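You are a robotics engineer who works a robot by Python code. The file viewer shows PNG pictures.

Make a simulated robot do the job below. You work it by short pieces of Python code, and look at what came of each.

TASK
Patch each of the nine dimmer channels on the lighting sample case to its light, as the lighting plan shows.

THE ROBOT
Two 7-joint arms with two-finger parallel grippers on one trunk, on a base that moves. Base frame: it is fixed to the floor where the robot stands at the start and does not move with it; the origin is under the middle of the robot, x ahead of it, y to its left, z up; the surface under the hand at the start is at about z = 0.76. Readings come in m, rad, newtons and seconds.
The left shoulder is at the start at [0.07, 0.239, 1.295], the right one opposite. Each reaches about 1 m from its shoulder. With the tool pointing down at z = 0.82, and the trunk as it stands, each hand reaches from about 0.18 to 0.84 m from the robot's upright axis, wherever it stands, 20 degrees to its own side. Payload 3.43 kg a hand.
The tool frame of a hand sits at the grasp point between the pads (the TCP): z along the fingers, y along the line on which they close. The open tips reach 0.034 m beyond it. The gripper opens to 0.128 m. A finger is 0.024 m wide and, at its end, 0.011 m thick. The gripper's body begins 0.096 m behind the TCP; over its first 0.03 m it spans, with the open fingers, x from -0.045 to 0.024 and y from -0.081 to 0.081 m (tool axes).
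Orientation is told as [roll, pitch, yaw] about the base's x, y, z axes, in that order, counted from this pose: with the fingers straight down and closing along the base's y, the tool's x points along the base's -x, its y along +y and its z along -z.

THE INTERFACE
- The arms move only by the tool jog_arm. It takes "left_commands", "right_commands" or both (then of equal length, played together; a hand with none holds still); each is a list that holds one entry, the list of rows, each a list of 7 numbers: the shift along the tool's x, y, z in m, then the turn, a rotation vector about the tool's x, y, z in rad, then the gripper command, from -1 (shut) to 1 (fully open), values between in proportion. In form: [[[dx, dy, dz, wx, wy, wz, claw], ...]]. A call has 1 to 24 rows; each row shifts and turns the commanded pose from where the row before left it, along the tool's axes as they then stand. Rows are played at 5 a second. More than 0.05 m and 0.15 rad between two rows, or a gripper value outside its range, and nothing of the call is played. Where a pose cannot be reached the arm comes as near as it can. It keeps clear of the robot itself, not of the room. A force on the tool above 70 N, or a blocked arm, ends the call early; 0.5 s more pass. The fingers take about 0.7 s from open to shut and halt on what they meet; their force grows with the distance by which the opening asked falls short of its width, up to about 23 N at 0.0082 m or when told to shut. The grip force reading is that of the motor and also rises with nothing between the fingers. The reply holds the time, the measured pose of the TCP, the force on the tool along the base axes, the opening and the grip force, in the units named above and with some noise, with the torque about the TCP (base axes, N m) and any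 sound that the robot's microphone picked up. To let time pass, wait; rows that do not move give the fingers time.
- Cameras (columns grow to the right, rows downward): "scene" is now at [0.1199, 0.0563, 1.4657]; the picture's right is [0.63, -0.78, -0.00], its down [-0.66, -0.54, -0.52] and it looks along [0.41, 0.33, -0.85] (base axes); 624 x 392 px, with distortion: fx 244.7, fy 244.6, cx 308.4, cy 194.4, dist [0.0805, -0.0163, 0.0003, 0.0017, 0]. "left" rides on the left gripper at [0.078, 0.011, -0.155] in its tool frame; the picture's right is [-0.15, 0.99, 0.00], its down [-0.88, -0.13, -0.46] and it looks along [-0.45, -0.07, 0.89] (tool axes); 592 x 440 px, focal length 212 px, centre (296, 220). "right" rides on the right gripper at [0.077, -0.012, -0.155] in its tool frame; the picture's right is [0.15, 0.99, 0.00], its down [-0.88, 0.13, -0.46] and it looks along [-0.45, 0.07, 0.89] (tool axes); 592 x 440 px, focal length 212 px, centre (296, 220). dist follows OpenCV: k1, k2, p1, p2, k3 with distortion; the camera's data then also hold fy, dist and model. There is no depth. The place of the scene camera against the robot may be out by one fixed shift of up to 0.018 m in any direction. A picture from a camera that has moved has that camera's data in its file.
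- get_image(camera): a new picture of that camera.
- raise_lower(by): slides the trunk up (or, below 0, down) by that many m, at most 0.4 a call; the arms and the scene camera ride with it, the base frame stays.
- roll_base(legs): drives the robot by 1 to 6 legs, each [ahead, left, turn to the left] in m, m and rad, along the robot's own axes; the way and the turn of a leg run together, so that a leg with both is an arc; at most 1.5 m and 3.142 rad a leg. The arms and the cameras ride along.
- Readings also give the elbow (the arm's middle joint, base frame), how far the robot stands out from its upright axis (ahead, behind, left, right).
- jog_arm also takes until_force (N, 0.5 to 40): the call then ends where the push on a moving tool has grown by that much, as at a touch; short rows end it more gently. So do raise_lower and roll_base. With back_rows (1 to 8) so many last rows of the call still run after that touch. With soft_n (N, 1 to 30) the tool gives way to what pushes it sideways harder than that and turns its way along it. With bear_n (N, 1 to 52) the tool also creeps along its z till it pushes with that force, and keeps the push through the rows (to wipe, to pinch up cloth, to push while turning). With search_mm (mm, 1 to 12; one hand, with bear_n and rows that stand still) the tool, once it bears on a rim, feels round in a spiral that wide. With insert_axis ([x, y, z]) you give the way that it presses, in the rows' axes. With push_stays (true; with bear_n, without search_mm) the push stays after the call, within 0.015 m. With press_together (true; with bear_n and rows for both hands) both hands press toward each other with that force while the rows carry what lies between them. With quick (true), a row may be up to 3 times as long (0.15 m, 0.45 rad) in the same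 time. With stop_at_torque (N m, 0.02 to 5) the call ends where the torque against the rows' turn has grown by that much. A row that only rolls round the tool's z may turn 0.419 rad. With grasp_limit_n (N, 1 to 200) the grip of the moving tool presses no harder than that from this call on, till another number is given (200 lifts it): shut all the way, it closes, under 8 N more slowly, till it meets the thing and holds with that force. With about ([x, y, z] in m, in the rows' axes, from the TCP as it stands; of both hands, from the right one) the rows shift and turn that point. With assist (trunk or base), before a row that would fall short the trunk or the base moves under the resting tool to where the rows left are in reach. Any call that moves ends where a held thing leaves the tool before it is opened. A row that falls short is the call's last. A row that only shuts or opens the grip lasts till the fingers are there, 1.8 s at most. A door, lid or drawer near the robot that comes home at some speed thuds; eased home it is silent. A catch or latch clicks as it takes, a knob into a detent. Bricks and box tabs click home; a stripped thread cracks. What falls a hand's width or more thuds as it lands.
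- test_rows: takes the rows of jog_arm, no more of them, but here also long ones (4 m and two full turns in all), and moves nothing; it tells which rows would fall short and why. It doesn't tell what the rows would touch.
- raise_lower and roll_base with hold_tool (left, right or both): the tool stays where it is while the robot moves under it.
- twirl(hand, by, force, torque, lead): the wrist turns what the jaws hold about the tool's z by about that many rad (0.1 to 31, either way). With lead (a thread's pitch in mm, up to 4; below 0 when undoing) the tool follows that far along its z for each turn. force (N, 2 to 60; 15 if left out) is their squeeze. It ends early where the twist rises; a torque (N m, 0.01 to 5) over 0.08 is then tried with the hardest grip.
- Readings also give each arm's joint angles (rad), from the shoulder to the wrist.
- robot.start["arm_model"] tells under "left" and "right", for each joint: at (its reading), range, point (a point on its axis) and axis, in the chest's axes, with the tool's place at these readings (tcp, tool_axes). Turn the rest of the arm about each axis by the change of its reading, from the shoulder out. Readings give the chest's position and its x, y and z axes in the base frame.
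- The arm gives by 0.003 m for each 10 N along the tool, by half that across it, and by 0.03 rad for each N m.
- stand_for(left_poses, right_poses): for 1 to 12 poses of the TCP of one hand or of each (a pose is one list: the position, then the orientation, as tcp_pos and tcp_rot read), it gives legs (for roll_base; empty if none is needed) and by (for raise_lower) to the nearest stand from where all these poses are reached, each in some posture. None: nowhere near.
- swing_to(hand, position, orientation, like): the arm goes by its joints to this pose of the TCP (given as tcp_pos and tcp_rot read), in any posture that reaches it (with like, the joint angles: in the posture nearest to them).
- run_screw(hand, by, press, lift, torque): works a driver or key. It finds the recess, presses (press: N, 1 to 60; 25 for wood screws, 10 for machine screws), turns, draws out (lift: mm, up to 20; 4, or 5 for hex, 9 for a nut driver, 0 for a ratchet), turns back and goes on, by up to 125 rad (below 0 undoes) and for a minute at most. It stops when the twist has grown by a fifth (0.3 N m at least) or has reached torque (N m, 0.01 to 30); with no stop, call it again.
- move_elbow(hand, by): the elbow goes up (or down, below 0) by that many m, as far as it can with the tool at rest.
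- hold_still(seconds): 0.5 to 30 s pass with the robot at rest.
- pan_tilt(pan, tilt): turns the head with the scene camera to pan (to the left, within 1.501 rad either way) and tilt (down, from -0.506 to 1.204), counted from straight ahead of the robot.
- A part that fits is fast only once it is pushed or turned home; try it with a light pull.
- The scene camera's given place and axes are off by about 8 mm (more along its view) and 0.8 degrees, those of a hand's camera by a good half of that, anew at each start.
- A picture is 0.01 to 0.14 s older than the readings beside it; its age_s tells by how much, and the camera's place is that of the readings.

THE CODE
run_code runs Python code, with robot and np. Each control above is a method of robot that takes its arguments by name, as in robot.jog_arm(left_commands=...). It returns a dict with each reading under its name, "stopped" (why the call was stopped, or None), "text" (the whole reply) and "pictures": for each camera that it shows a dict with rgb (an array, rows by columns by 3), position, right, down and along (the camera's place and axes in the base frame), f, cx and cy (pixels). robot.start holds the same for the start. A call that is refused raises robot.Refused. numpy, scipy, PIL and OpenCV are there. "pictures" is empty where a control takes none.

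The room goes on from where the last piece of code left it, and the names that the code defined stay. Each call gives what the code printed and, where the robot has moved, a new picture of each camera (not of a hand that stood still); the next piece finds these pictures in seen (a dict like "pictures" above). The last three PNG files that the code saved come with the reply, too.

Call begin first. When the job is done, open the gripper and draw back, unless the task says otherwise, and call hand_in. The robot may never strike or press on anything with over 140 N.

Request:
begin()

```text
The code runs in /workdir/runs/start0.
time: 0.0
left_tcp_pos: [0.3957, 0.5366, 1.1333]
left_tcp_rot: [-0.001, 0.001, 0.0]
left_contact_force: [0.0, 0.0, 0.8]
left_wrist_torque: [0.02, 0.01, 0.03]
left_gripper_width: 0.128
left_grip_force: 0.1
left_joint angles: [0.29, 1.778, -0.23, 2.107, 1.773, -1.524, 0.478]
left_elbow: [0.0777, 0.6587, 1.3799]
right_tcp_pos: [0.6112, 0.1062, 1.2231]
right_tcp_rot: [-0.003, 0.002, 0.0]
right_contact_force: [-0.2, 0.3, -0.8]
right_wrist_torque: [0.0, -0.02, -0.02]
right_gripper_width: 0.128
right_grip_force: 0.1
right_joint angles: [1.714, -0.023, -1.307, 1.26, -1.513, 1.861, -1.833]
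right_elbow: [0.4909, -0.1983, 1.3624]
trunk travel left (down, up): [-0.775, 0.165]
robot x, y, heading: [-0.0006, 0.0017, 0.0]
stands out: [0.66, 0.299, 0.742, 0.299]
chest position: [0.0046, 0.0028, 1.2947]
chest axes: [[1.0, 0.0, -0.0034], [0.0, 1.0, -0.0025], [0.0034, 0.0025, 1.0]]
head pan, tilt: [0.682, 1.016]
at 0 s; pictures: scene, right, left
```

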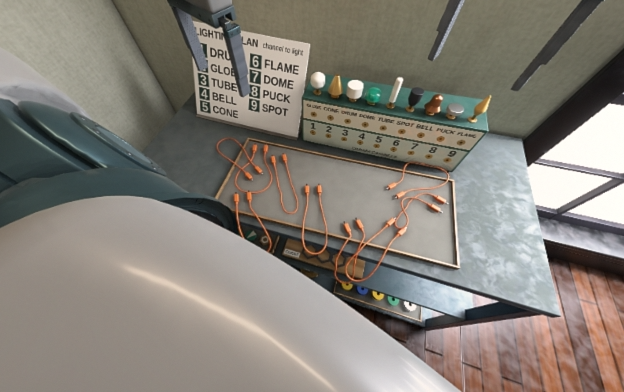

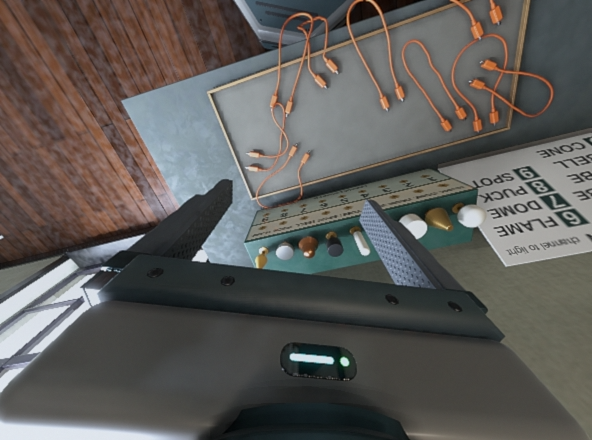

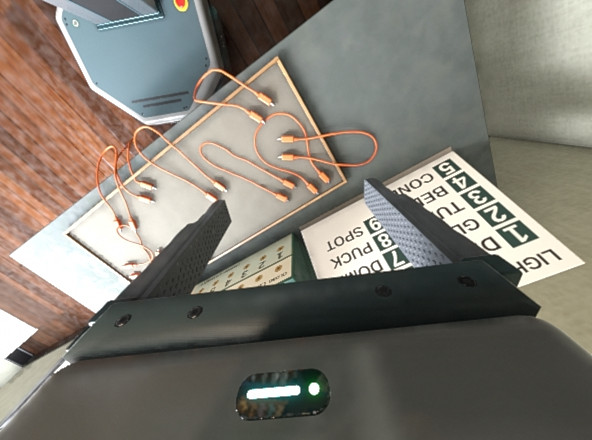

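```python
from PIL import Image
import cv2, json
print(robot.start.keys())
for k,v in robot.start['pictures'].items():
    print(k,{a:b for a,b in v.items() if a!='rgb'})
print(robot.start['arm_model'])
def save(img,name,s=2,box=None):
    im=Image.fromarray(img)
    if box: im=im.crop(box)
    im=im.resize((int(im.width*s),int(im.height*s)),Image.LANCZOS); im.save(name)
save(robot.start['pictures']['scene']['rgb'],'s.png',4,(180,10,520,320))
save(robot.start['pictures']['right']['rgb'],'r.png',3,(190,0,592,290))
save(robot.start['pictures']['left']['rgb'],'l.png',3,(50,30,450,320))
```

```text
dict_keys(['stopped', 'text', 'time', 'left_tcp_pos', 'left_tcp_rot', 'left_contact_force', 'left_wrist_torque', 'left_gripper_width', 'left_grip_force', 'left_joint angles', 'left_elbow', 'right_tcp_pos', 'right_tcp_rot', 'right_contact_force', 'right_wrist_torque', 'right_gripper_width', 'right_grip_force', 'right_joint angles', 'right_elbow', 'trunk travel left (down, up)', 'robot x, y, heading', 'stands out', 'chest position', 'chest axes', 'head pan, tilt', 'pictures', 'arm_model'])
scene {'position': array([0.1199, 0.0563, 1.4657]), 'right': array([ 6.302e-01, -7.764e-01, -2.000e-04]), 'down': array([-0.6618, -0.537 , -0.5231]), 'along': array([ 0.406 ,  0.3298, -0.8523]), 'f': 244.7, 'cx': 308.4, 'cy': 194.4, 'fy': 244.6, 'dist': array([ 0.0805, -0.0163,  0.0003,  0.0017,  0.    ]), 'model': 'radial', 'age_s': 0.046}
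right {'position': array([0.5365, 0.0948, 1.3787]), 'right': array([-0.1459,  0.9893, -0.0017]), 'down': array([0.8813, 0.1308, 0.454 ]), 'along': array([ 0.4495,  0.0648, -0.891 ]), 'f': 211.6, 'cx': 296.0, 'cy': 220.0, 'age_s': 0.027}
left {'position': array([0.3185, 0.5482, 1.2877]), 'right': array([ 0.1459,  0.9893, -0.0014]), 'down': array([ 0.8816, -0.1293,  0.454 ]), 'along': array([ 0.4491, -0.0674, -0.8909]), 'f': 211.6, 'cx': 296.0, 'cy': 220.0, 'age_s': 0.024}
{'left': {'at': [0.2892, 1.77884, -0.22986, 2.10661, 1.77308, -1.5235, 0.47805], 'range': [[-1.15192, 2.96706], [-0.40143, 2.56563], [-2.56563, 2.56563], [0.03491, 2.51327], [-2.86234, 2.86234], [-2.00713, 2.00713], [-3.00197, 3.00197]], 'point': [[0.0656, 0.1601, 0.001], [0.0656, 0.2362, 0.0012], [0.0579, 0.3619, 0.0269], [0.0726, 0.6567, 0.0891], [0.1831, 0.6355, 0.0911], [0.3862, 0.5305, 0.0811], [0.3865, 0.5307, 0.0261]], 'axis': [[0.0, -1.0, -0.0025], [0.9575, -0.0007, 0.2885], [0.0596, -0.978, -0.2001], [0.0568, 0.2035, -0.9774], [-0.8874, 0.4589, 0.044], [-0.4596, -0.8881, -0.006], [-0.0057, -0.0038, 1.0]], 'slides': [False, False, False, False, False, False, False], 'tcp': [0.3876, 0.5314, -0.1549], 'tool_axes': [[-1.0, -0.0004, -0.0057], [-0.0005, 1.0, 0.0038], [0.0057, 0.0038, -1.0]]}, 'right': {'at': [1.71339, -0.02217, -1.30655, 1.2596, -1.51285, 1.85982, -1.83277], 'range': [[-1.15192, 2.96706], [-0.40143, 2.56563], [-2.56563, 2.56563], [0.03491, 2.51327], [-2.86234, 2.86234], [-2.00713, 2.00713], [-3.00197, 3.00197]], 'point': [[0.0656, -0.1665, 0.0002], [0.0656, -0.2426, 0.0], [0.1927, -0.2398, 0.0187], [0.4874, -0.2018, 0.0707], [0.5453, -0.1112, 0.1039], [0.6017, 0.1005, 0.1702], [0.602, 0.1007, 0.1152]], 'axis': [[0.0, -1.0, -0.0025], [0.1455, 0.0024, -0.9894], [0.9891, 0.0218, 0.1455],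 [-0.1347, -0.2635, 0.9552], [0.2466, 0.9247, 0.2899], [-0.9659, 0.2589, -0.0041], [0.0053, 0.0038, -1.0]], 'slides': [False, False, False, False, False, False, False], 'tcp': [0.603, 0.1014, -0.0658], 'tool_axes': [[-1.0, -0.0001, -0.0053], [-0.0001, 1.0, 0.0038], [0.0053, 0.0038, -1.0]]}}
at 0 s; pictures: s.png, r.png, l.png
```

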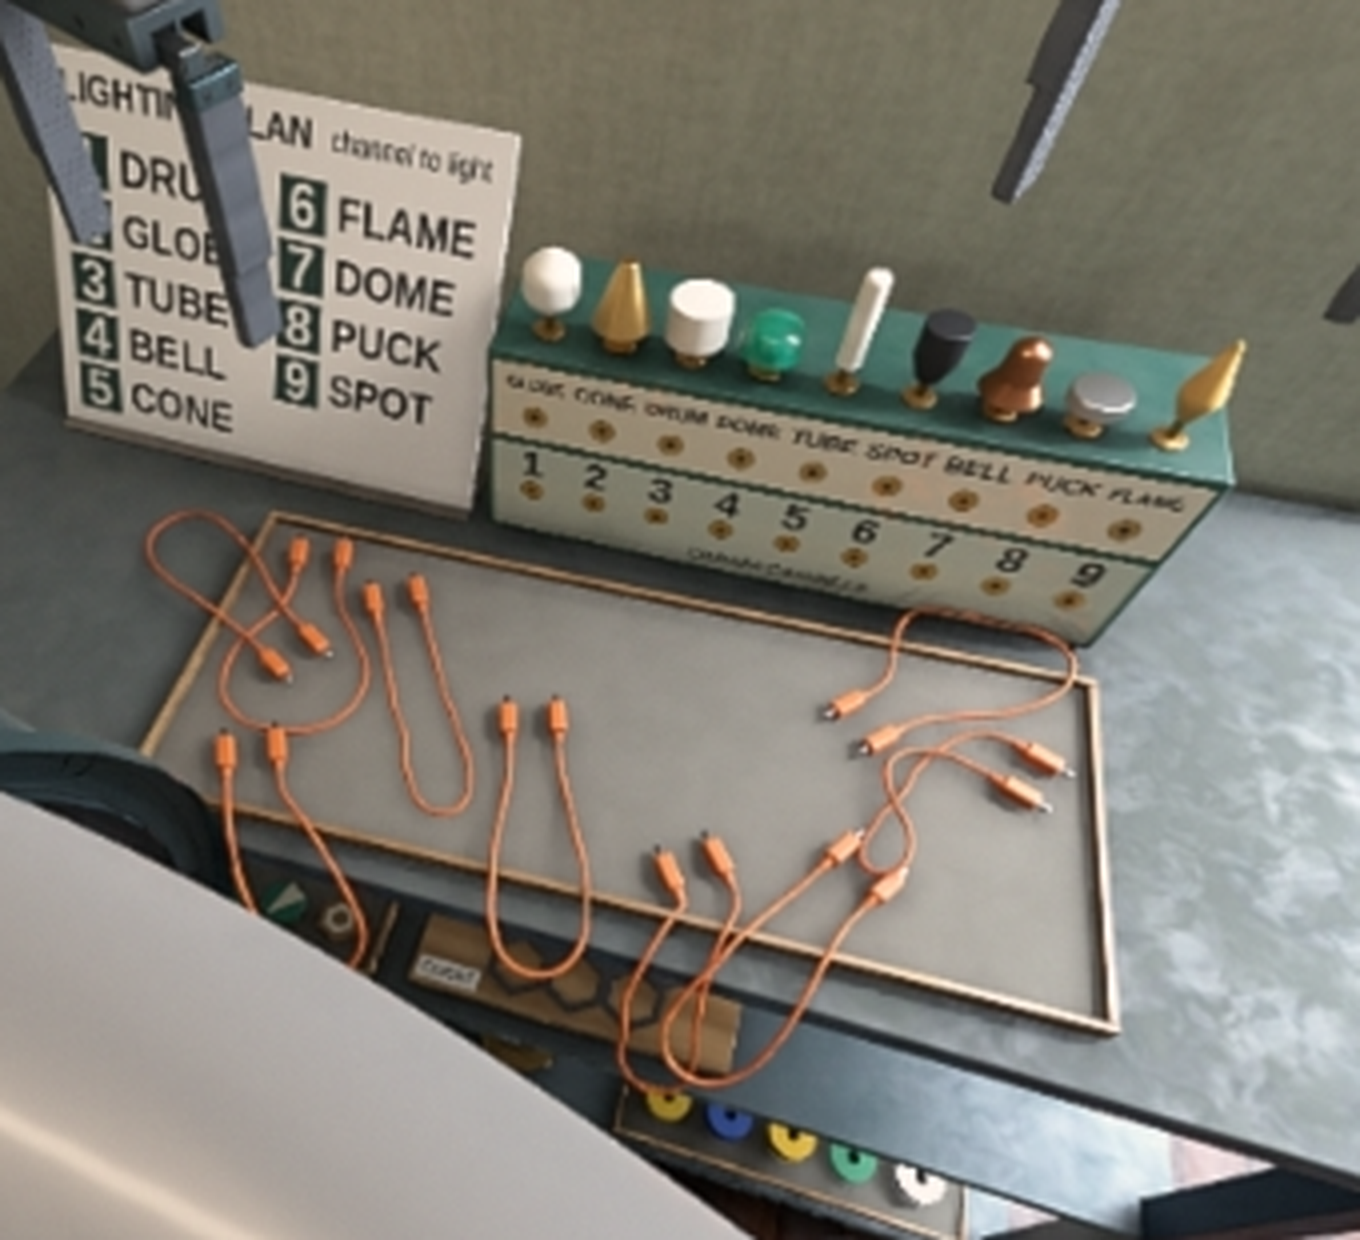

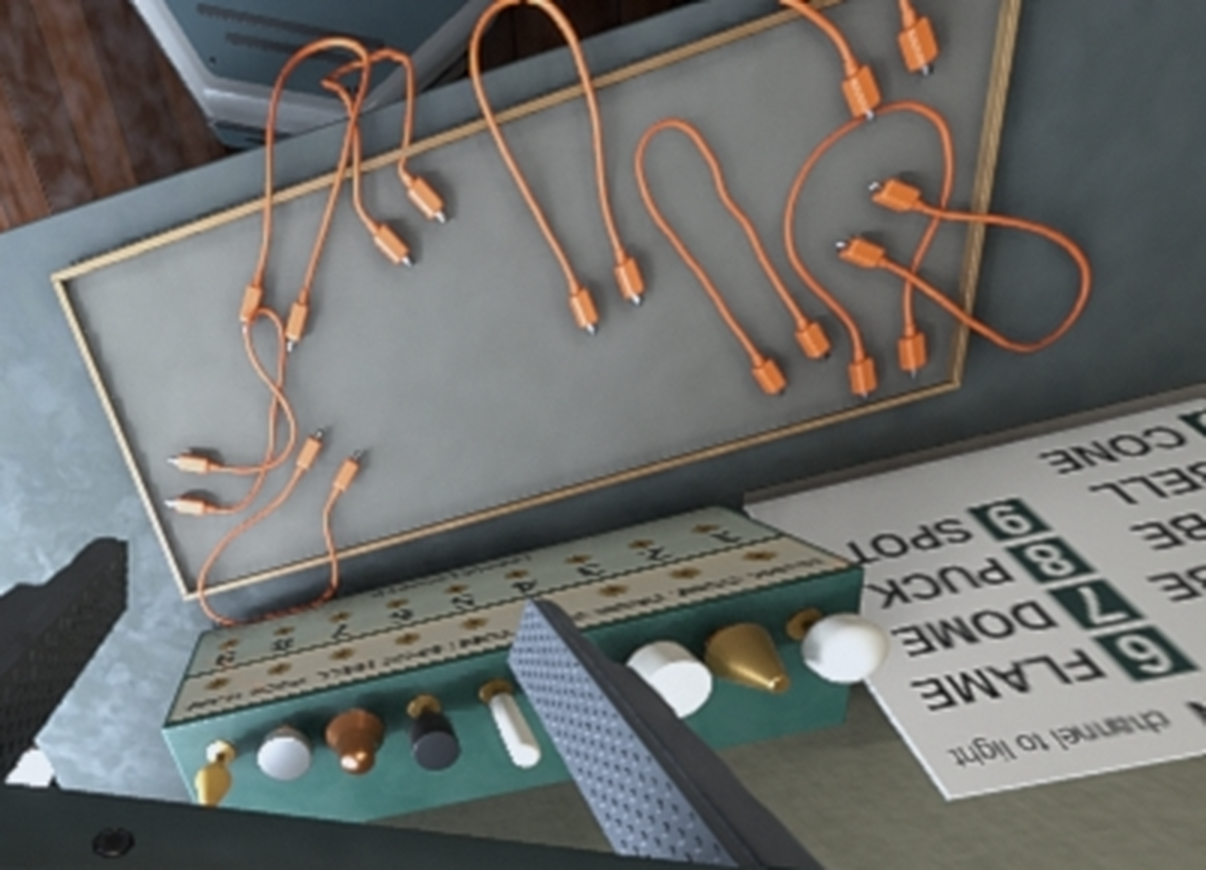

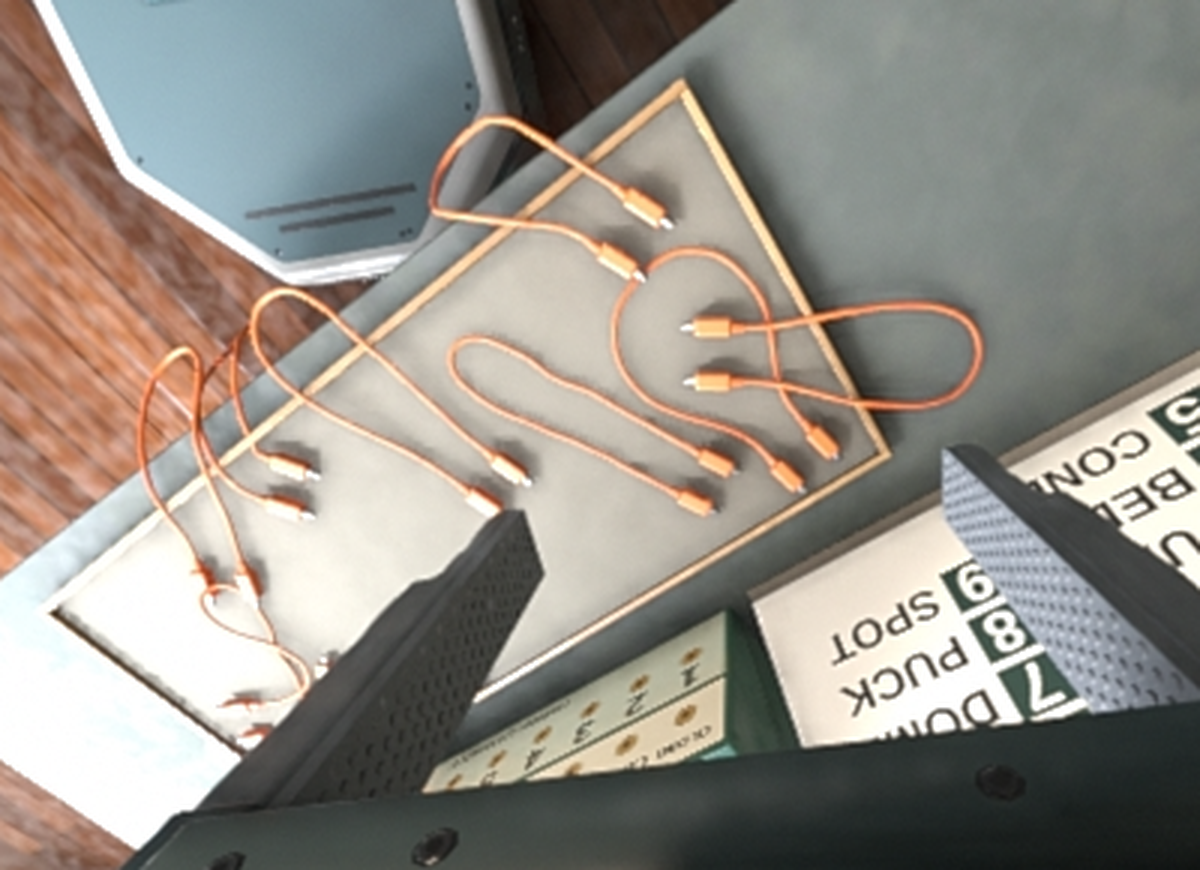

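```python
from scipy.spatial.transform import Rotation as Rot
np.set_printoptions(precision=4,suppress=True,linewidth=160)
def camR(c): 
    M=np.array([c['right'],c['down'],c['along']]).T
    u,_,vt=np.linalg.svd(M); return u@vt
def ray(c,u,v):
    if 'dist' in c and c['dist'] is not None:
        K=np.array([[c['f'],0,c['cx']],[0,c['fy'],c['cy']],[0,0,1]])
        p=cv2.undistortPoints(np.array([[[u,v]]],float),K,np.array(c['dist'],float))[0,0]
    else: p=np.array([(u-c['cx'])/c['f'],(v-c['cy'])/c['f']])
    d=camR(c)@np.array([p[0],p[1],1]); return np.array(c['position']),d/np.linalg.norm(d)
def proj(c,P):
    P=np.atleast_2d(P); q=(P-c['position'])@camR(c)
    x=q[:,0]/q[:,2]; y=q[:,1]/q[:,2]
    if 'dist' in c and c['dist'] is not None:
        k1,k2,p1,p2,k3=c['dist']; r2=x*x+y*y; k=1+k1*r2+k2*r2*r2+k3*r2**3
        x,y=x*k+2*p1*x*y+p2*(r2+2*x*x), y*k+p1*(r2+2*y*y)+2*p2*x*y
        return np.c_[x*c['f']+c['cx'],y*c['fy']+c['cy']]
    return np.c_[x*c['f']+c['cx'],y*c['f']+c['cy']]
def onz(c,u,v,z):
    o,d=ray(c,u,v); return o+d*(z-o[2])/d[2]
def tri(rs):
    A=np.zeros((3,3));b=np.zeros(3)
    for o,d in rs:
        M=np.eye(3)-np.outer(d,d);A+=M;b+=M@o
    p=np.linalg.solve(A,b)
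    return p,[np.linalg.norm(np.cross(p-o,d)) for o,d in rs]
P0=robot.start['pictures']
S=lambda x,y: ray(P0['scene'],180+x/4,10+y/4)
Rr=lambda x,y: ray(P0['right'],190+x/3,y/3)
L=lambda x,y: ray(P0['left'],50+x/3,30+y/3)
print('tray FL',tri([S(273,514),Rr(960,385),L(889,455)]))
print('tray NR',tri([S(1117,1032),Rr(53,277),L(48,611)]))
print('tray FR',tri([S(1096,682),Rr(188,597)]))
print('tray NL',onz(P0['left'],50+683/3,30+80/3,0.77))
print('ch1',tri([S(532,490),Rr(705,527),L(692,656)]))
print('L1',tri([S(535,416),Rr(760,555),L(685,715)]))
print('ch9',tri([S(1069,600),Rr(232,643)]))
print('L9',tri([S(1124,530),Rr(218,684)]))
print('case top L',tri([S(490,352),Rr(862,567)]))
print('case top R',tri([S(1232,485),Rr(165,727)]))
print('case bot R',tri([S(1088,645),Rr(203,632)]))
print('tube top',tri([S(878,273),Rr(527,755)]))
print('plan top R',tri([S(520,135),Rr(946,798)]))
print('plan bot R',tri([S(472,512),Rr(745,500),L(750,595)]))
for p in [(1360,1190),(1150,1090),(900,1010),(500,885),(1360,520),(10,390)]:
    o,d=S(*p); print(p,o+d*(0.76-o[2])/d[2])
print(onz(P0['scene'],560,316,.76),onz(P0['scene'],521,138,.76))
```

```text
tray FL (array([0.4907, 0.6483, 0.7835]), [np.float64(0.003793529927735993), np.float64(0.0026716120526440934), np.float64(0.004205698669964246)])
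tray NR (array([ 0.5248, -0.1352,  0.775 ]), [np.float64(0.006722429352856189), np.float64(0.007987094954204878), np.float64(0.0016987184491565237)])
tray FR (array([ 0.7878, -0.0098,  0.7821]), [np.float64(0.008392852150661583), np.float64(0.008392852150661614)])
tray NL [0.2167 0.526  0.77  ]
ch1 (array([0.637 , 0.4583, 0.8205]), [np.float64(0.004790410798413286), np.float64(0.0015117588766003908), np.float64(0.003747516488000682)])
L1 (array([0.6377, 0.458 , 0.9011]), [np.float64(0.00610586115881577), np.float64(0.0019030152140055983), np.float64(0.004684818205228672)])
ch9 (array([0.81  , 0.0429, 0.8267]), [np.float64(0.0074577727277368834), np.float64(0.007457772727736846)])
L9 (array([0.8113, 0.0415, 0.906 ]), [np.float64(0.0066498362207607934), np.float64(0.0066498362207607934)])
case top L (array([0.6218, 0.4862, 0.9621]), [np.float64(0.0024409741067899955), np.float64(0.0024409741067898537)])
case top R (array([0.8266, 0.0065, 0.9589]), [np.float64(0.008608811771174785), np.float64(0.008608811771174795)])
case bot R (array([0.8267, 0.0084, 0.7765]), [np.float64(0.006891162138365099), np.float64(0.0068911621383650964)])
tube top (array([0.7416, 0.2526, 1.0621]), [np.float64(0.00015079521342360573), np.float64(0.00015079521342360193)])
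plan top R (array([0.7516, 0.5609, 1.0397]), [np.float64(0.005031507041915492), np.float64(0.005031507041915683)])
plan bot R (array([0.614 , 0.515 , 0.7726]), [np.float64(0.007273917869111618), np.float64(0.00038642574797674275), np.float64(0.007494845764545189)])
(1360, 1190) [ 0.5319 -0.2943  0.76  ]
(1150, 1090) [ 0.5094 -0.1768  0.76  ]
(900, 1010) [ 0.4526 -0.027   0.76  ]
(500, 885) [0.3456 0.2533 0.76  ]
(1360, 520) [ 1.1315 -0.1281  0.76  ]
(10, 390) [0.4552 1.009  0.76  ]
[ 0.5726 -0.3698  0.76  ] [ 1.1439 -0.1277  0.76  ]
at 0 s; pictures: none, as the robot has not moved
```

```python
import time
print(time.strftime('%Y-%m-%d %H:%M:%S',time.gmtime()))
r=robot.pan_tilt(pan=1.3,tilt=0.5); print(r['text'])
r=robot.get_image(camera='scene'); save(r['pictures']['scene']['rgb'],'a.png',1.5)
r=robot.pan_tilt(pan=-0.9,tilt=0.6)
r=robot.get_image(camera='scene'); save(r['pictures']['scene']['rgb'],'b.png',1.5)
r=robot.pan_tilt(pan=0.39,tilt=0.9)
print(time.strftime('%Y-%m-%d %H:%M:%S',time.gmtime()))
```

```text
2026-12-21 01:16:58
time: 1.4
left_tcp_pos: [0.3959, 0.5363, 1.1331]
left_tcp_rot: [-0.001, 0.001, 0.0]
left_contact_force: [-0.3, 0.0, 0.2]
left_wrist_torque: [0.0, 0.0, 0.04]
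left_gripper_width: 0.128
left_grip_force: 0.0
left_joint angles: [0.286, 1.777, -0.225, 2.105, 1.773, -1.525, 0.478]
left_elbow: [0.078, 0.6599, 1.3817]
right_tcp_pos: [0.6112, 0.1063, 1.223]
right_tcp_rot: [-0.003, 0.002, 0.0]
right_contact_force: [0.3, 0.4, -0.6]
right_wrist_torque: [-0.01, -0.02, 0.01]
right_gripper_width: 0.128
right_grip_force: 0.1
right_joint angles: [1.714, -0.023, -1.307, 1.258, -1.511, 1.861, -1.833]
right_elbow: [0.4909, -0.1983, 1.3624]
trunk travel left (down, up): [-0.775, 0.165]
robot x, y, heading: [-0.0006, 0.0017, 0.0]
stands out: [0.66, 0.299, 0.743, 0.299]
chest position: [0.0046, 0.0028, 1.2947]
chest axes: [[1.0, 0.0, -0.0034], [0.0, 1.0, -0.0025], [0.0034, 0.0025, 1.0]]
head pan, tilt: [1.299, 0.501]
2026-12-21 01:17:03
at 6 s; pictures: scene, a.png, b.png
```

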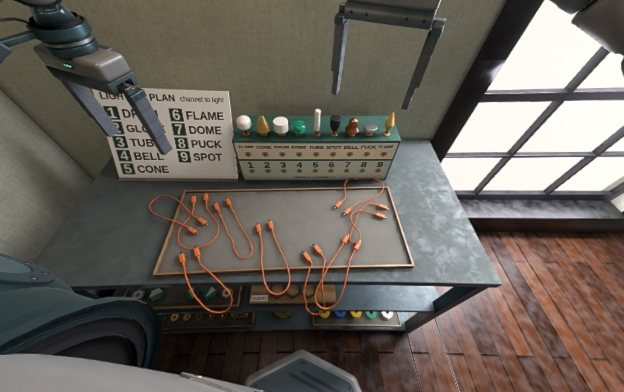

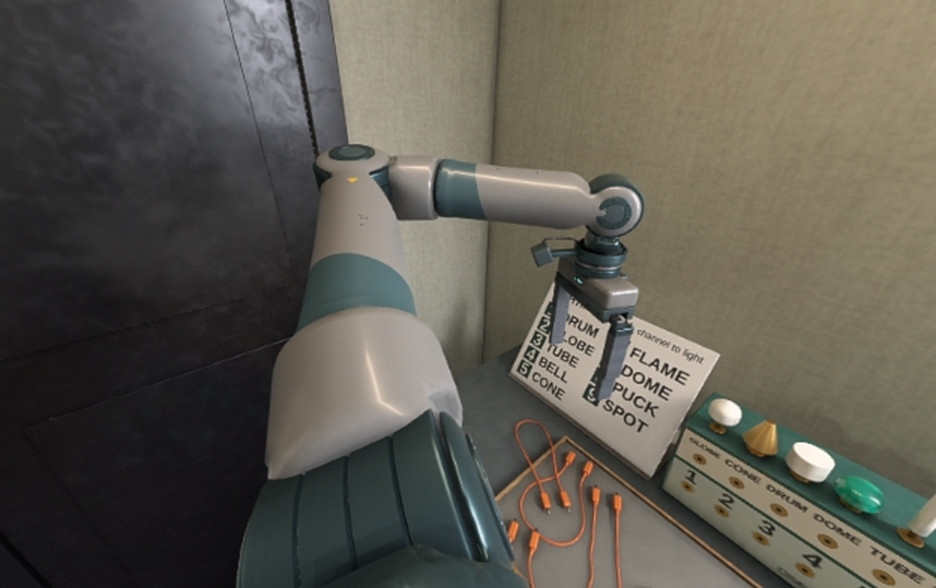

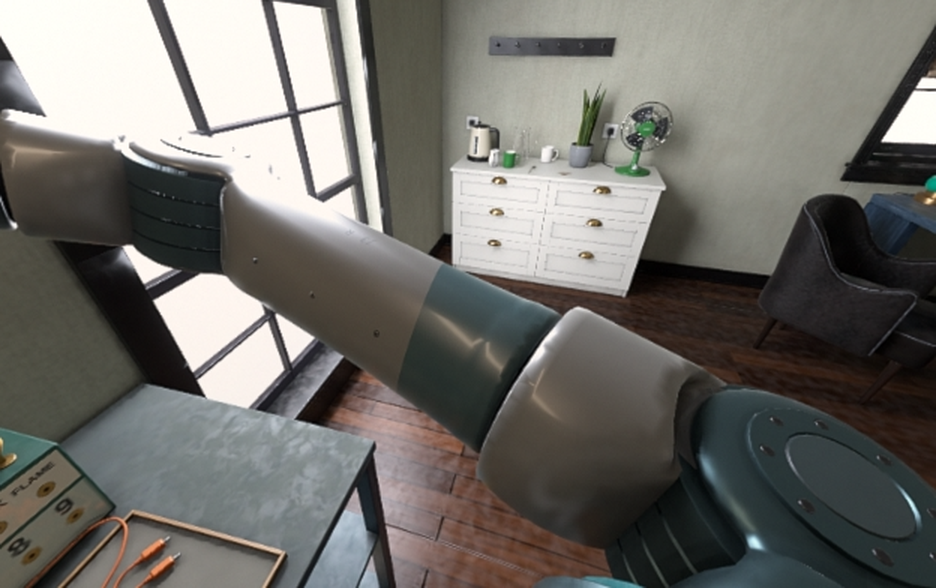

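```python
TH=np.radians(22.6)
RW=Rot.from_euler('z',TH).as_matrix()   # work frame -> base
R0=np.diag([-1.,1,-1])
def W(p): return np.asarray(p)@RW      # base -> work
def B(p): return np.asarray(p)@RW.T    # work -> base
def rpy2R(r): return Rot.from_euler('xyz',r).as_matrix()@R0
def R2rpy(R): return Rot.from_matrix(R@R0).as_euler('xyz')
def ori(pitch,yaw=0,roll=0):  # degrees, work frame; pitch forward from straight down
    return Rot.from_euler('z',yaw,degrees=True).as_matrix()@Rot.from_euler('x',roll,degrees=True).as_matrix()@Rot.from_euler('y',-pitch,degrees=True).as_matrix()@R0
st={}
def upd(r):
    for k,v in r.items():
        if k not in('pictures',): st[k]=v
    return r
def pose(h): return W(st[h+'_tcp_pos']), RW.T@rpy2R(st[h+'_tcp_rot'])
def wc(c):
    d=dict(c)
    for k in('position','right','down','along'): d[k]=W(c[k])
    return d
def pic(cam):
    r=upd(robot.get_image(camera=cam)); return wc(r['pictures'][cam])
r=upd(robot.roll_base(legs=[[-0.06,-0.025,0],[0,0,TH]])); print(r['text'])
r=upd(robot.pan_tilt(pan=0,tilt=0.9))
print(pose('left'),pose('right'))
```

```text
time: 8.7
left_tcp_pos: [0.0992, 0.6228, 1.1342]
left_tcp_rot: [-0.001, 0.003, 0.394]
left_contact_force: [0.2, -0.5, 0.5]
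left_wrist_torque: [0.01, 0.03, -0.02]
left_gripper_width: 0.128
left_grip_force: 0.0
left_joint angles: [0.286, 1.777, -0.225, 2.107, 1.773, -1.525, 0.478]
left_elbow: [-0.2421, 0.615, 1.3849]
right_tcp_pos: [0.4624, 0.3088, 1.2236]
right_tcp_rot: [-0.002, 0.003, 0.397]
right_contact_force: [-0.1, 0.5, 0.0]
right_wrist_torque: [0.03, 0.0, 0.0]
right_gripper_width: 0.128
right_grip_force: 0.0
right_joint angles: [1.714, -0.023, -1.307, 1.258, -1.511, 1.861, -1.833]
right_elbow: [0.4703, -0.018, 1.3654]
trunk travel left (down, up): [-0.775, 0.165]
robot x, y, heading: [-0.0604, -0.0225, 0.393]
stands out: [0.66, 0.299, 0.742, 0.299]
chest position: [-0.0565, -0.0202, 1.295]
chest axes: [[0.9233, 0.3841, -0.0035], [-0.3841, 0.9233, -0.0023], [0.0023, 0.0035, 1.0]]
head pan, tilt: [0.387, 0.899]
(array([0.3309, 0.537 , 1.1341]), array([[-1.    ,  0.0004, -0.003 ],
       [ 0.0004,  1.    , -0.001 ],
       [ 0.003 , -0.001 , -1.    ]])) (array([0.5455, 0.1077, 1.2236]), array([[-1.    , -0.0026, -0.003 ],
       [-0.0026,  1.    , -0.002 ],
       [ 0.003 , -0.002 , -1.    ]]))
at 10 s; pictures: scene, right, left
```

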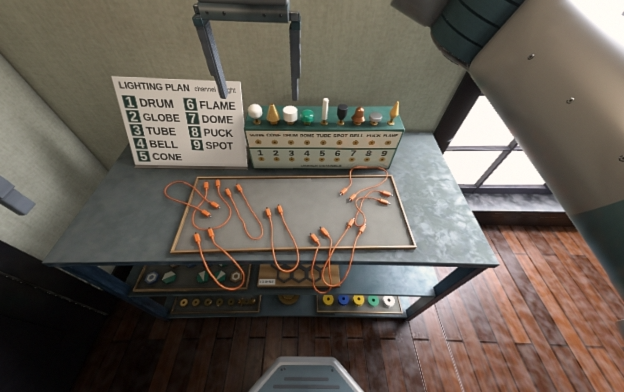

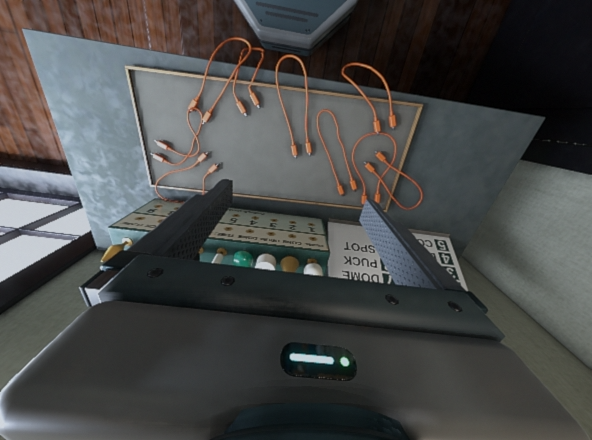

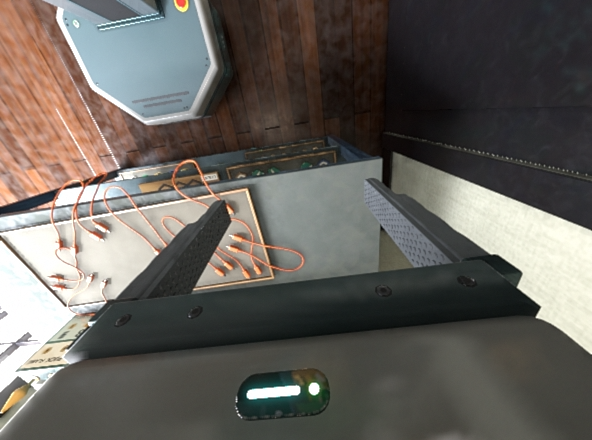

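```python
grip={'left':1.0,'right':1.0}
def g_of(w): return float(np.clip(w/0.064-1,-1,1))
def rows_for(h,wps,g=None,step=0.03,rstep=0.12,n=None):
    p,R=pose(h); rows=[]
    g=grip[h] if g is None else g
    for (p1,R1) in wps:
        p1=p if p1 is None else np.asarray(p1,float); R1=R if R1 is None else R1
        rv=Rot.from_matrix(R.T@R1).as_rotvec()
        k=n or max(1,int(np.ceil(np.linalg.norm(p1-p)/step)),int(np.ceil(np.linalg.norm(rv)/rstep)))
        dp=(p1-p)/k; dR=Rot.from_rotvec(rv/k).as_matrix()
        for i in range(k):
            rows.append([*(R.T@dp),*(rv/k),g]); R=R@dR
        p=p1
    return [[float(x) for x in r] for r in rows]
def rep(h,r=None):
    p,R=pose(h); z=R[:,2]
    print(h,'pos',p,'z',z,'y',R[:,1],'F',W(st[h+'_contact_force']).round(1),'w',st[h+'_gripper_width'],'gf',st[h+'_grip_force'],'elbow',W(st[h+'_elbow']).round(3))
def extra(r):
    keys=[k for k in robot.start.keys()]
    return [l for l in r['text'].split('\n') if not any(l.startswith(k+':') for k in keys)]
last={}
def play(h,rows,quiet=False,**kw):
    for i in range(0,len(rows),24):
        r=upd(robot.jog_arm(**{h+'_commands':[rows[i:i+24]]},**kw))
        for k,c in r['pictures'].items(): last[k]=wc(c)
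        ex=extra(r)
        if ex and not quiet: print('  >>',ex)
        if r['stopped']: 
            if not quiet: print('  STOPPED',r['stopped'])
            break
    grip[h]=rows[-1][6]
    return r
def move(h,p=None,R=None,g=None,step=0.03,rstep=0.12,wps=None,quiet=False,**kw):
    rows=rows_for(h,wps or [(p,R)],g,step,rstep)
    r=play(h,rows,quiet,**kw)
    if not quiet: rep(h)
    return r
def test(h,wps):
    rows=rows_for(h,wps,step=5,rstep=1.5)
    r=robot.test_rows(**{h+'_commands':[rows]}); return r['text']
print(test('right',[((0.45,-0.1,1.1),ori(20)),((0.55,-0.05,0.92),ori(45)),((0.73,-0.05,0.82),ori(45)),((0.73,-0.27,0.82),ori(45)),((0.5,-0.27,0.79),ori(45)),((0.5,0.1,0.79),ori(45)),((0.73,0.18,0.82),ori(45))]))
print(test('left',[((0.45,0.3,1.1),ori(20)),((0.55,0.2,0.92),ori(45)),((0.73,0.2,0.82),ori(45)),((0.73,-0.27,0.82),ori(45)),((0.5,-0.1,0.79),ori(45)),((0.5,0.35,0.79),ori(45))]))
```

```text
right hand would fall short: row 5, 6 (row 5: joint 5 at its end (1 is at the shoulder); short by 0.161 m and 0.0 rad; another posture of the arm reaches the last pose; with assist the robot looks for a place from which the rows are in reach)
left hand would fall short: row 4, 5 (row 4: joint 2 at its end (1 is at the shoulder); short by 0.093 m and 0.0 rad; another posture of the arm reaches the last pose; with assist the robot looks for a place from which the rows are in reach)
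at 10 s; pictures: scene
```

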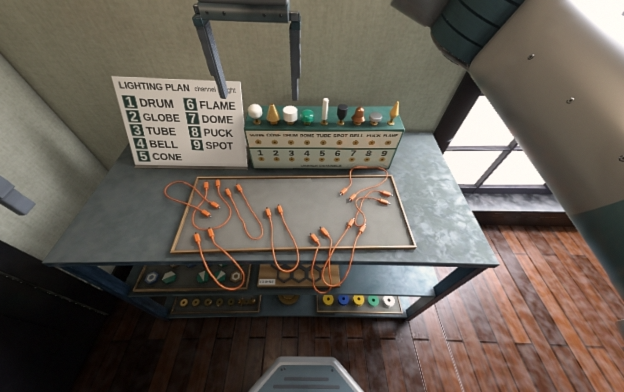

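```python
from scipy.optimize import least_squares
AM=robot.start['arm_model']
def chest(dz=0,dp=(0,0)):
    return W(st['chest position'])+np.array([dp[0],dp[1],dz]), RW.T@np.array(st['chest axes']).T
def fk(h,q,ch=None):
    m=AM[h]; cp,cR=ch or chest()
    R=np.eye(3); t=np.zeros(3); pts=[]
    for i in range(7):
        a=np.array(m['axis'][i]); a=a/np.linalg.norm(a); p=np.array(m['point'][i])
        pts.append(cp+cR@(R@p+t))
        Ri=cv2.Rodrigues(a*(q[i]-m['at'][i]))[0]
        t=R@(p-Ri@p)+t; R=R@Ri
    return cp+cR@(R@np.array(m['tcp'])+t), cR@R@np.array(m['tool_axes']).T, np.array(pts)
def ik(h,p,R,q0,ch=None,wq=0.003):
    rg=np.array(AM[h]['range']); q0=np.clip(q0,rg[:,0]+.06,rg[:,1]-.06)
    def f(q):
        a,b,_=fk(h,q,ch); return np.r_[a-p,0.3*Rot.from_matrix(b@R.T).as_rotvec(),wq*(q-q0)]
    s=least_squares(f,q0,bounds=(rg[:,0]+.05,rg[:,1]-.05)); return s.x,np.linalg.norm(s.fun[:6])
def postures(h,p,R,ch=None,n=25,seed=0):
    rg=np.array(AM[h]['range']); rs=np.random.RandomState(seed); out=[]
    for i in range(n):
        q,e=ik(h,np.array(p),R,rs.uniform(rg[:,0],rg[:,1]),ch,wq=0.0005)
        if e<2e-3:
            out.append((np.min(np.minimum(q-rg[:,0],rg[:,1]-q)),q,fk(h,q,ch)[2][3]))
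    out.sort(key=lambda x:-x[0]); return out
for h in('left','right'):
    print(fk(h,st[h+'_joint angles'])[:2],pose(h))
for h,v in(('right',-0.05),('left',0.15)):
  for dz in(0,-0.12):
    print(h,dz)
    for m,q,e in postures(h,(0.6,v,0.82),ori(45),chest(dz))[:9]: print(round(m,2),q.round(2),e.round(2))
```

```text
(array([0.3274, 0.5342, 1.137 ]), array([[-1.    , -0.0007,  0.0009],
       [-0.0006,  1.    ,  0.0004],
       [-0.0009,  0.0004, -1.    ]])) (array([0.3309, 0.537 , 1.1341]), array([[-1.    ,  0.0004, -0.003 ],
       [ 0.0004,  1.    , -0.001 ],
       [ 0.003 , -0.001 , -1.    ]]))
(array([0.5425, 0.1044, 1.2271]), array([[-1.    ,  0.0001,  0.0001],
       [ 0.0001,  1.    ,  0.0003],
       [-0.0001,  0.0003, -1.    ]])) (array([0.5455, 0.1077, 1.2236]), array([[-1.    , -0.0026, -0.003 ],
       [-0.0026,  1.    , -0.002 ],
       [ 0.003 , -0.002 , -1.    ]]))
right 0
0.66 [ 0.6   0.29 -1.07  1.69 -0.03 -1.35  1.1 ] [ 0.25 -0.34  0.96]
0.66 [ 0.61  0.3  -1.09  1.69 -0.02 -1.35  1.11] [ 0.26 -0.34  0.96]
0.63 [ 1.2   0.33 -1.93  1.69  0.29 -1.25  1.83] [ 0.39 -0.35  1.13]
0.61 [ 0.48  0.21 -0.87  1.69 -0.11 -1.34  0.91] [ 0.22 -0.31  0.93]
0.46 [ 0.33  0.05 -0.61  1.69 -0.22 -1.29  0.64] [ 0.17 -0.24  0.9 ]
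0.33 [ 0.26 -0.08 -0.44  1.69 -0.29 -1.24  0.45] [ 0.14 -0.19  0.89]
0.05 [ 0.17 -0.35 -0.13  1.69 -0.4  -1.12  0.09] [ 0.11 -0.09  0.91]
0.05 [ 0.17 -0.35 -0.13  1.69 -0.4  -1.12  0.09] [ 0.11 -0.09  0.91]
0.05 [ 0.17 -0.35 -0.13  1.69 -0.4  -1.12  0.09] [ 0.11 -0.09  0.91]
right -0.12
0.59 [ 1.47  0.36 -1.98  1.9   0.51 -1.33  1.87] [ 0.41 -0.36  1.12]
0.41 [ 0.83  0.35 -1.14  1.9   0.18 -1.6   1.17] [ 0.32 -0.36  0.91]
0.41 [ 0.45  0.02 -0.57  1.9  -0.17 -1.6   0.55] [ 0.22 -0.23  0.8 ]
0.39 [ 0.69  0.27 -0.95  1.9   0.08 -1.62  0.98] [ 0.29 -0.33  0.86]
0.38 [ 0.56  0.16 -0.76  1.9  -0.04 -1.62  0.77] [ 0.25 -0.29  0.83]
0.36 [ 0.41 -0.04 -0.51  1.9  -0.21 -1.58  0.47] [ 0.2  -0.21  0.8 ]
0.25 [ 0.36 -0.15 -0.39  1.9  -0.29 -1.55  0.31] [ 0.18 -0.16  0.79]
0.2 [ 1.39  0.38 -1.87  1.9  -2.67  1.38 -1.36] [ 0.41 -0.37  1.09]
0.1 [ 1.17  0.42 -1.59  1.9  -2.76  1.48 -1.59] [ 0.38 -0.38  1.02]
left 0
0.72 [ 0.57  0.5  -1.01  1.79  0.07 -1.25  1.06] [0.23 0.42 0.98]
0.72 [ 0.59  0.51 -1.04  1.79  0.07 -1.25  1.09] [0.23 0.42 0.98]
0.68 [ 0.32  0.28 -0.58  1.79 -0.04 -1.26  0.65] [0.16 0.34 0.91]
0.63 [ 1.2   0.55 -1.93  1.79  0.22 -1.15  1.79] [0.36 0.44 1.15]
0.46 [ 0.22  0.06 -0.31  1.79 -0.12 -1.23  0.34] [0.13 0.26 0.88]
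0.28 [ 0.18 -0.12 -0.12  1.79 -0.18 -1.2   0.1 ] [0.11 0.18 0.88]
0.05 [ 0.18 -0.35  0.13  1.79 -0.23 -1.14 -0.21] [0.11 0.1  0.9 ]
0.05 [ 0.18 -0.35  0.13  1.79 -0.23 -1.14 -0.21] [0.11 0.1  0.9 ]
0.05 [ 0.18 -0.35  0.13  1.79 -0.23 -1.14 -0.21] [0.11 0.1  0.9 ]
left -0.12
0.52 [ 0.78  0.57 -1.07  2.    0.26 -1.49  1.12] [0.28 0.45 0.92]
0.52 [ 1.46  0.6  -1.98  2.    0.44 -1.24  1.79] [0.37 0.45 1.12]
0.49 [ 0.67  0.51 -0.91  2.    0.21 -1.52  0.98] [0.26 0.42 0.89]
0.43 [ 0.39  0.15 -0.41  2.   -0.02 -1.57  0.43] [0.19 0.29 0.79]
0.43 [ 0.41  0.19 -0.45  2.   -0.   -1.57  0.48] [0.2  0.31 0.8 ]
0.39 [ 0.33 -0.01 -0.24  2.   -0.12 -1.56  0.21] [0.18 0.23 0.78]
0.33 [ 0.32 -0.07 -0.19  2.   -0.15 -1.55  0.14] [0.17 0.2  0.78]
0.11 [ 1.21  0.64 -1.65  2.   -2.75  1.34 -1.6 ] [0.34 0.47 1.05]
0.06 [ 1.02  0.64 -1.39  2.   -2.8   1.41 -1.78] [0.32 0.47 0.99]
at 10 s; pictures: none, as the robot has not moved
```

```python
QN=np.array([0.9,0.4,-1.5,1.7,0.15,-1.3,1.45])
def path_check(h,q1):
    q0=np.array(st[h+'_joint angles'])
    for s in np.linspace(0,1,7):
        p,R,pts=fk(h,q0+(q1-q0)*s); print(p.round(2),'wrist',pts[5].round(2),'elb',pts[3].round(2))
def swing(h,p,R,like=None):
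    kw={} if like is None else {'like':[float(x) for x in like]}
    r=upd(robot.swing_to(hand=h,position=[float(x) for x in B(p)],orientation=[float(x) for x in R2rpy(RW@R)],**kw))
    print(extra(r),r['stopped']); rep(h); print(np.round(st[h+'_joint angles'],2))
qr,e=ik('right',np.array([0.5,-0.25,1.05]),ori(45),QN); print(qr,e); path_check('right',qr)
ql,e=ik('left',np.array([0.5,0.3,1.05]),ori(45),QN); print(ql,e); path_check('left',ql)
```

```text
[ 1.1365  0.9768 -1.3275  2.4354  0.5486 -1.5341  1.3896] 3.712560023545116e-05
[0.54 0.1  1.23] wrist [0.54 0.1  1.46] elb [ 0.43 -0.2   1.36]
[0.49 0.17 1.23] wrist [0.55 0.04 1.41] elb [ 0.43 -0.27  1.32]
[0.47 0.19 1.3 ] wrist [ 0.53 -0.03  1.36] elb [ 0.42 -0.34  1.28]
[0.52 0.14 1.35] wrist [ 0.5  -0.09  1.32] elb [ 0.4  -0.41  1.25]
[0.59 0.04 1.31] wrist [ 0.46 -0.15  1.27] elb [ 0.36 -0.47  1.22]
[ 0.6  -0.1   1.18] wrist [ 0.4  -0.21  1.24] elb [ 0.31 -0.53  1.2 ]
[ 0.5  -0.25  1.05] wrist [ 0.33 -0.25  1.22] elb [ 0.25 -0.58  1.19]
[ 1.1301  1.1234 -1.3229  2.4199  0.5763 -1.387   1.3266] 4.139454135397681e-05
[0.33 0.53 1.14] wrist [0.33 0.53 1.37] elb [0.01 0.66 1.38]
[0.34 0.53 1.09] wrist [0.33 0.52 1.33] elb [0.02 0.67 1.33]
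[0.37 0.51 1.05] wrist [0.33 0.49 1.28] elb [0.04 0.67 1.29]
[0.4  0.48 1.03] wrist [0.34 0.45 1.25] elb [0.07 0.66 1.25]
[0.44 0.43 1.02] wrist [0.34 0.4  1.23] elb [0.11 0.65 1.23]
[0.47 0.37 1.03] wrist [0.34 0.35 1.22] elb [0.16 0.63 1.21]
[0.5  0.3  1.05] wrist [0.33 0.3  1.22] elb [0.2  0.61 1.21]
at 10 s; pictures: none, as the robot has not moved
```

```python
swing('left',(0.5,0.3,1.05),ori(45),ql)
swing('right',(0.5,-0.25,1.05),ori(45),qr)
r=move('right',(0.62,-0.05,0.90),ori(45))
r=move('left',(0.50,0.20,0.87),ori(20))
```

```text
[] None
left pos [0.5005 0.2999 1.0492] z [ 0.7061 -0.0054 -0.7081] y [ 0.0056  1.     -0.0021] F [-0.6 -0.2  0.5] w 0.128 gf 0.0 elbow [0.2   0.611 1.201]
[ 1.09  1.12 -1.26  2.44  0.58 -1.41  1.31]
[] None
right pos [ 0.5003 -0.2498  1.0503] z [ 0.7061 -0.0026 -0.7081] y [ 0.0016  1.     -0.0021] F [-0.1  0.7  0.9] w 0.128 gf 0.0 elbow [ 0.248 -0.575  1.178]
[ 1.08  0.97 -1.25  2.44  0.54 -1.56  1.36]
  >> ["right joints allow a turn about the tool's z of: [2.618, -5.411]"]
right pos [ 0.6185 -0.0481  0.8981] z [ 0.7061 -0.0012 -0.7081] y [-0.0004  1.     -0.0021] F [-0.1 -0.2  0.6] w 0.128 gf 0.0 elbow [ 0.35  -0.371  1.073]
  >> ["left joints allow a turn about the tool's z of: [4.887, -2.967]"]
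left pos [0.5016 0.1999 0.869 ] z [ 0.3438  0.0042 -0.939 ] y [-0.0019  1.      0.0038] F [-0.2 -0.4  0.3] w 0.128 gf 0.1 elbow [0.285 0.507 1.11 ]
at 25 s; pictures: scene, right, left
```

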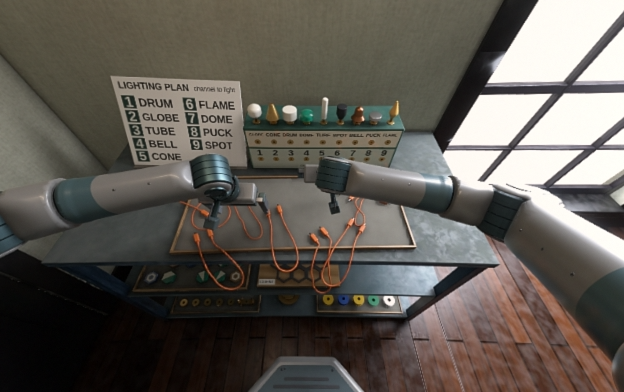

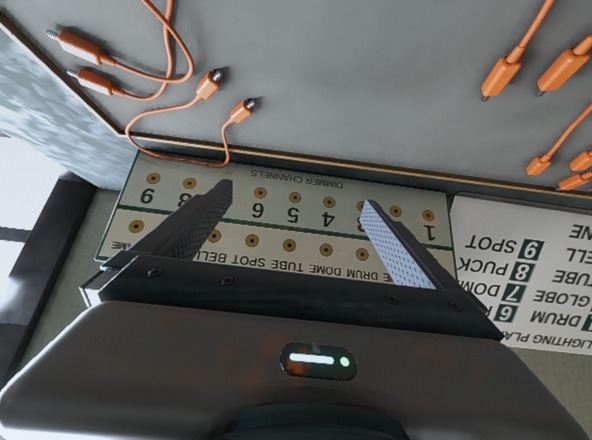

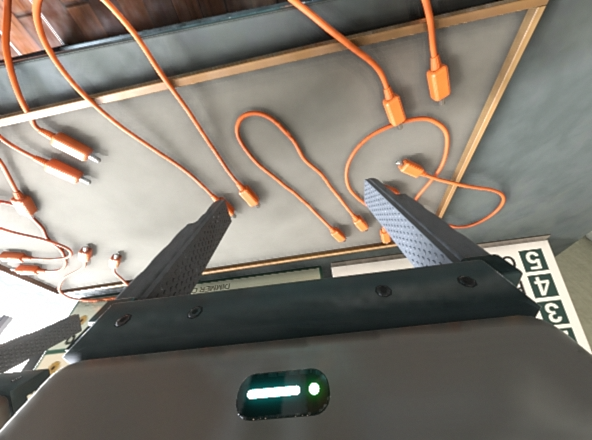

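```python
cr=pic('right'); cl=pic('left'); cs=pic('scene')
save(cr['rgb'],'a.png',5,(30,10,290,180))
save(cr['rgb'],'b.png',6,(440,0,592,200))
save(cs['rgb'],'c.png',6,(180,130,400,260))
```

```text
at 25 s; pictures: a.png, b.png, c.png
```

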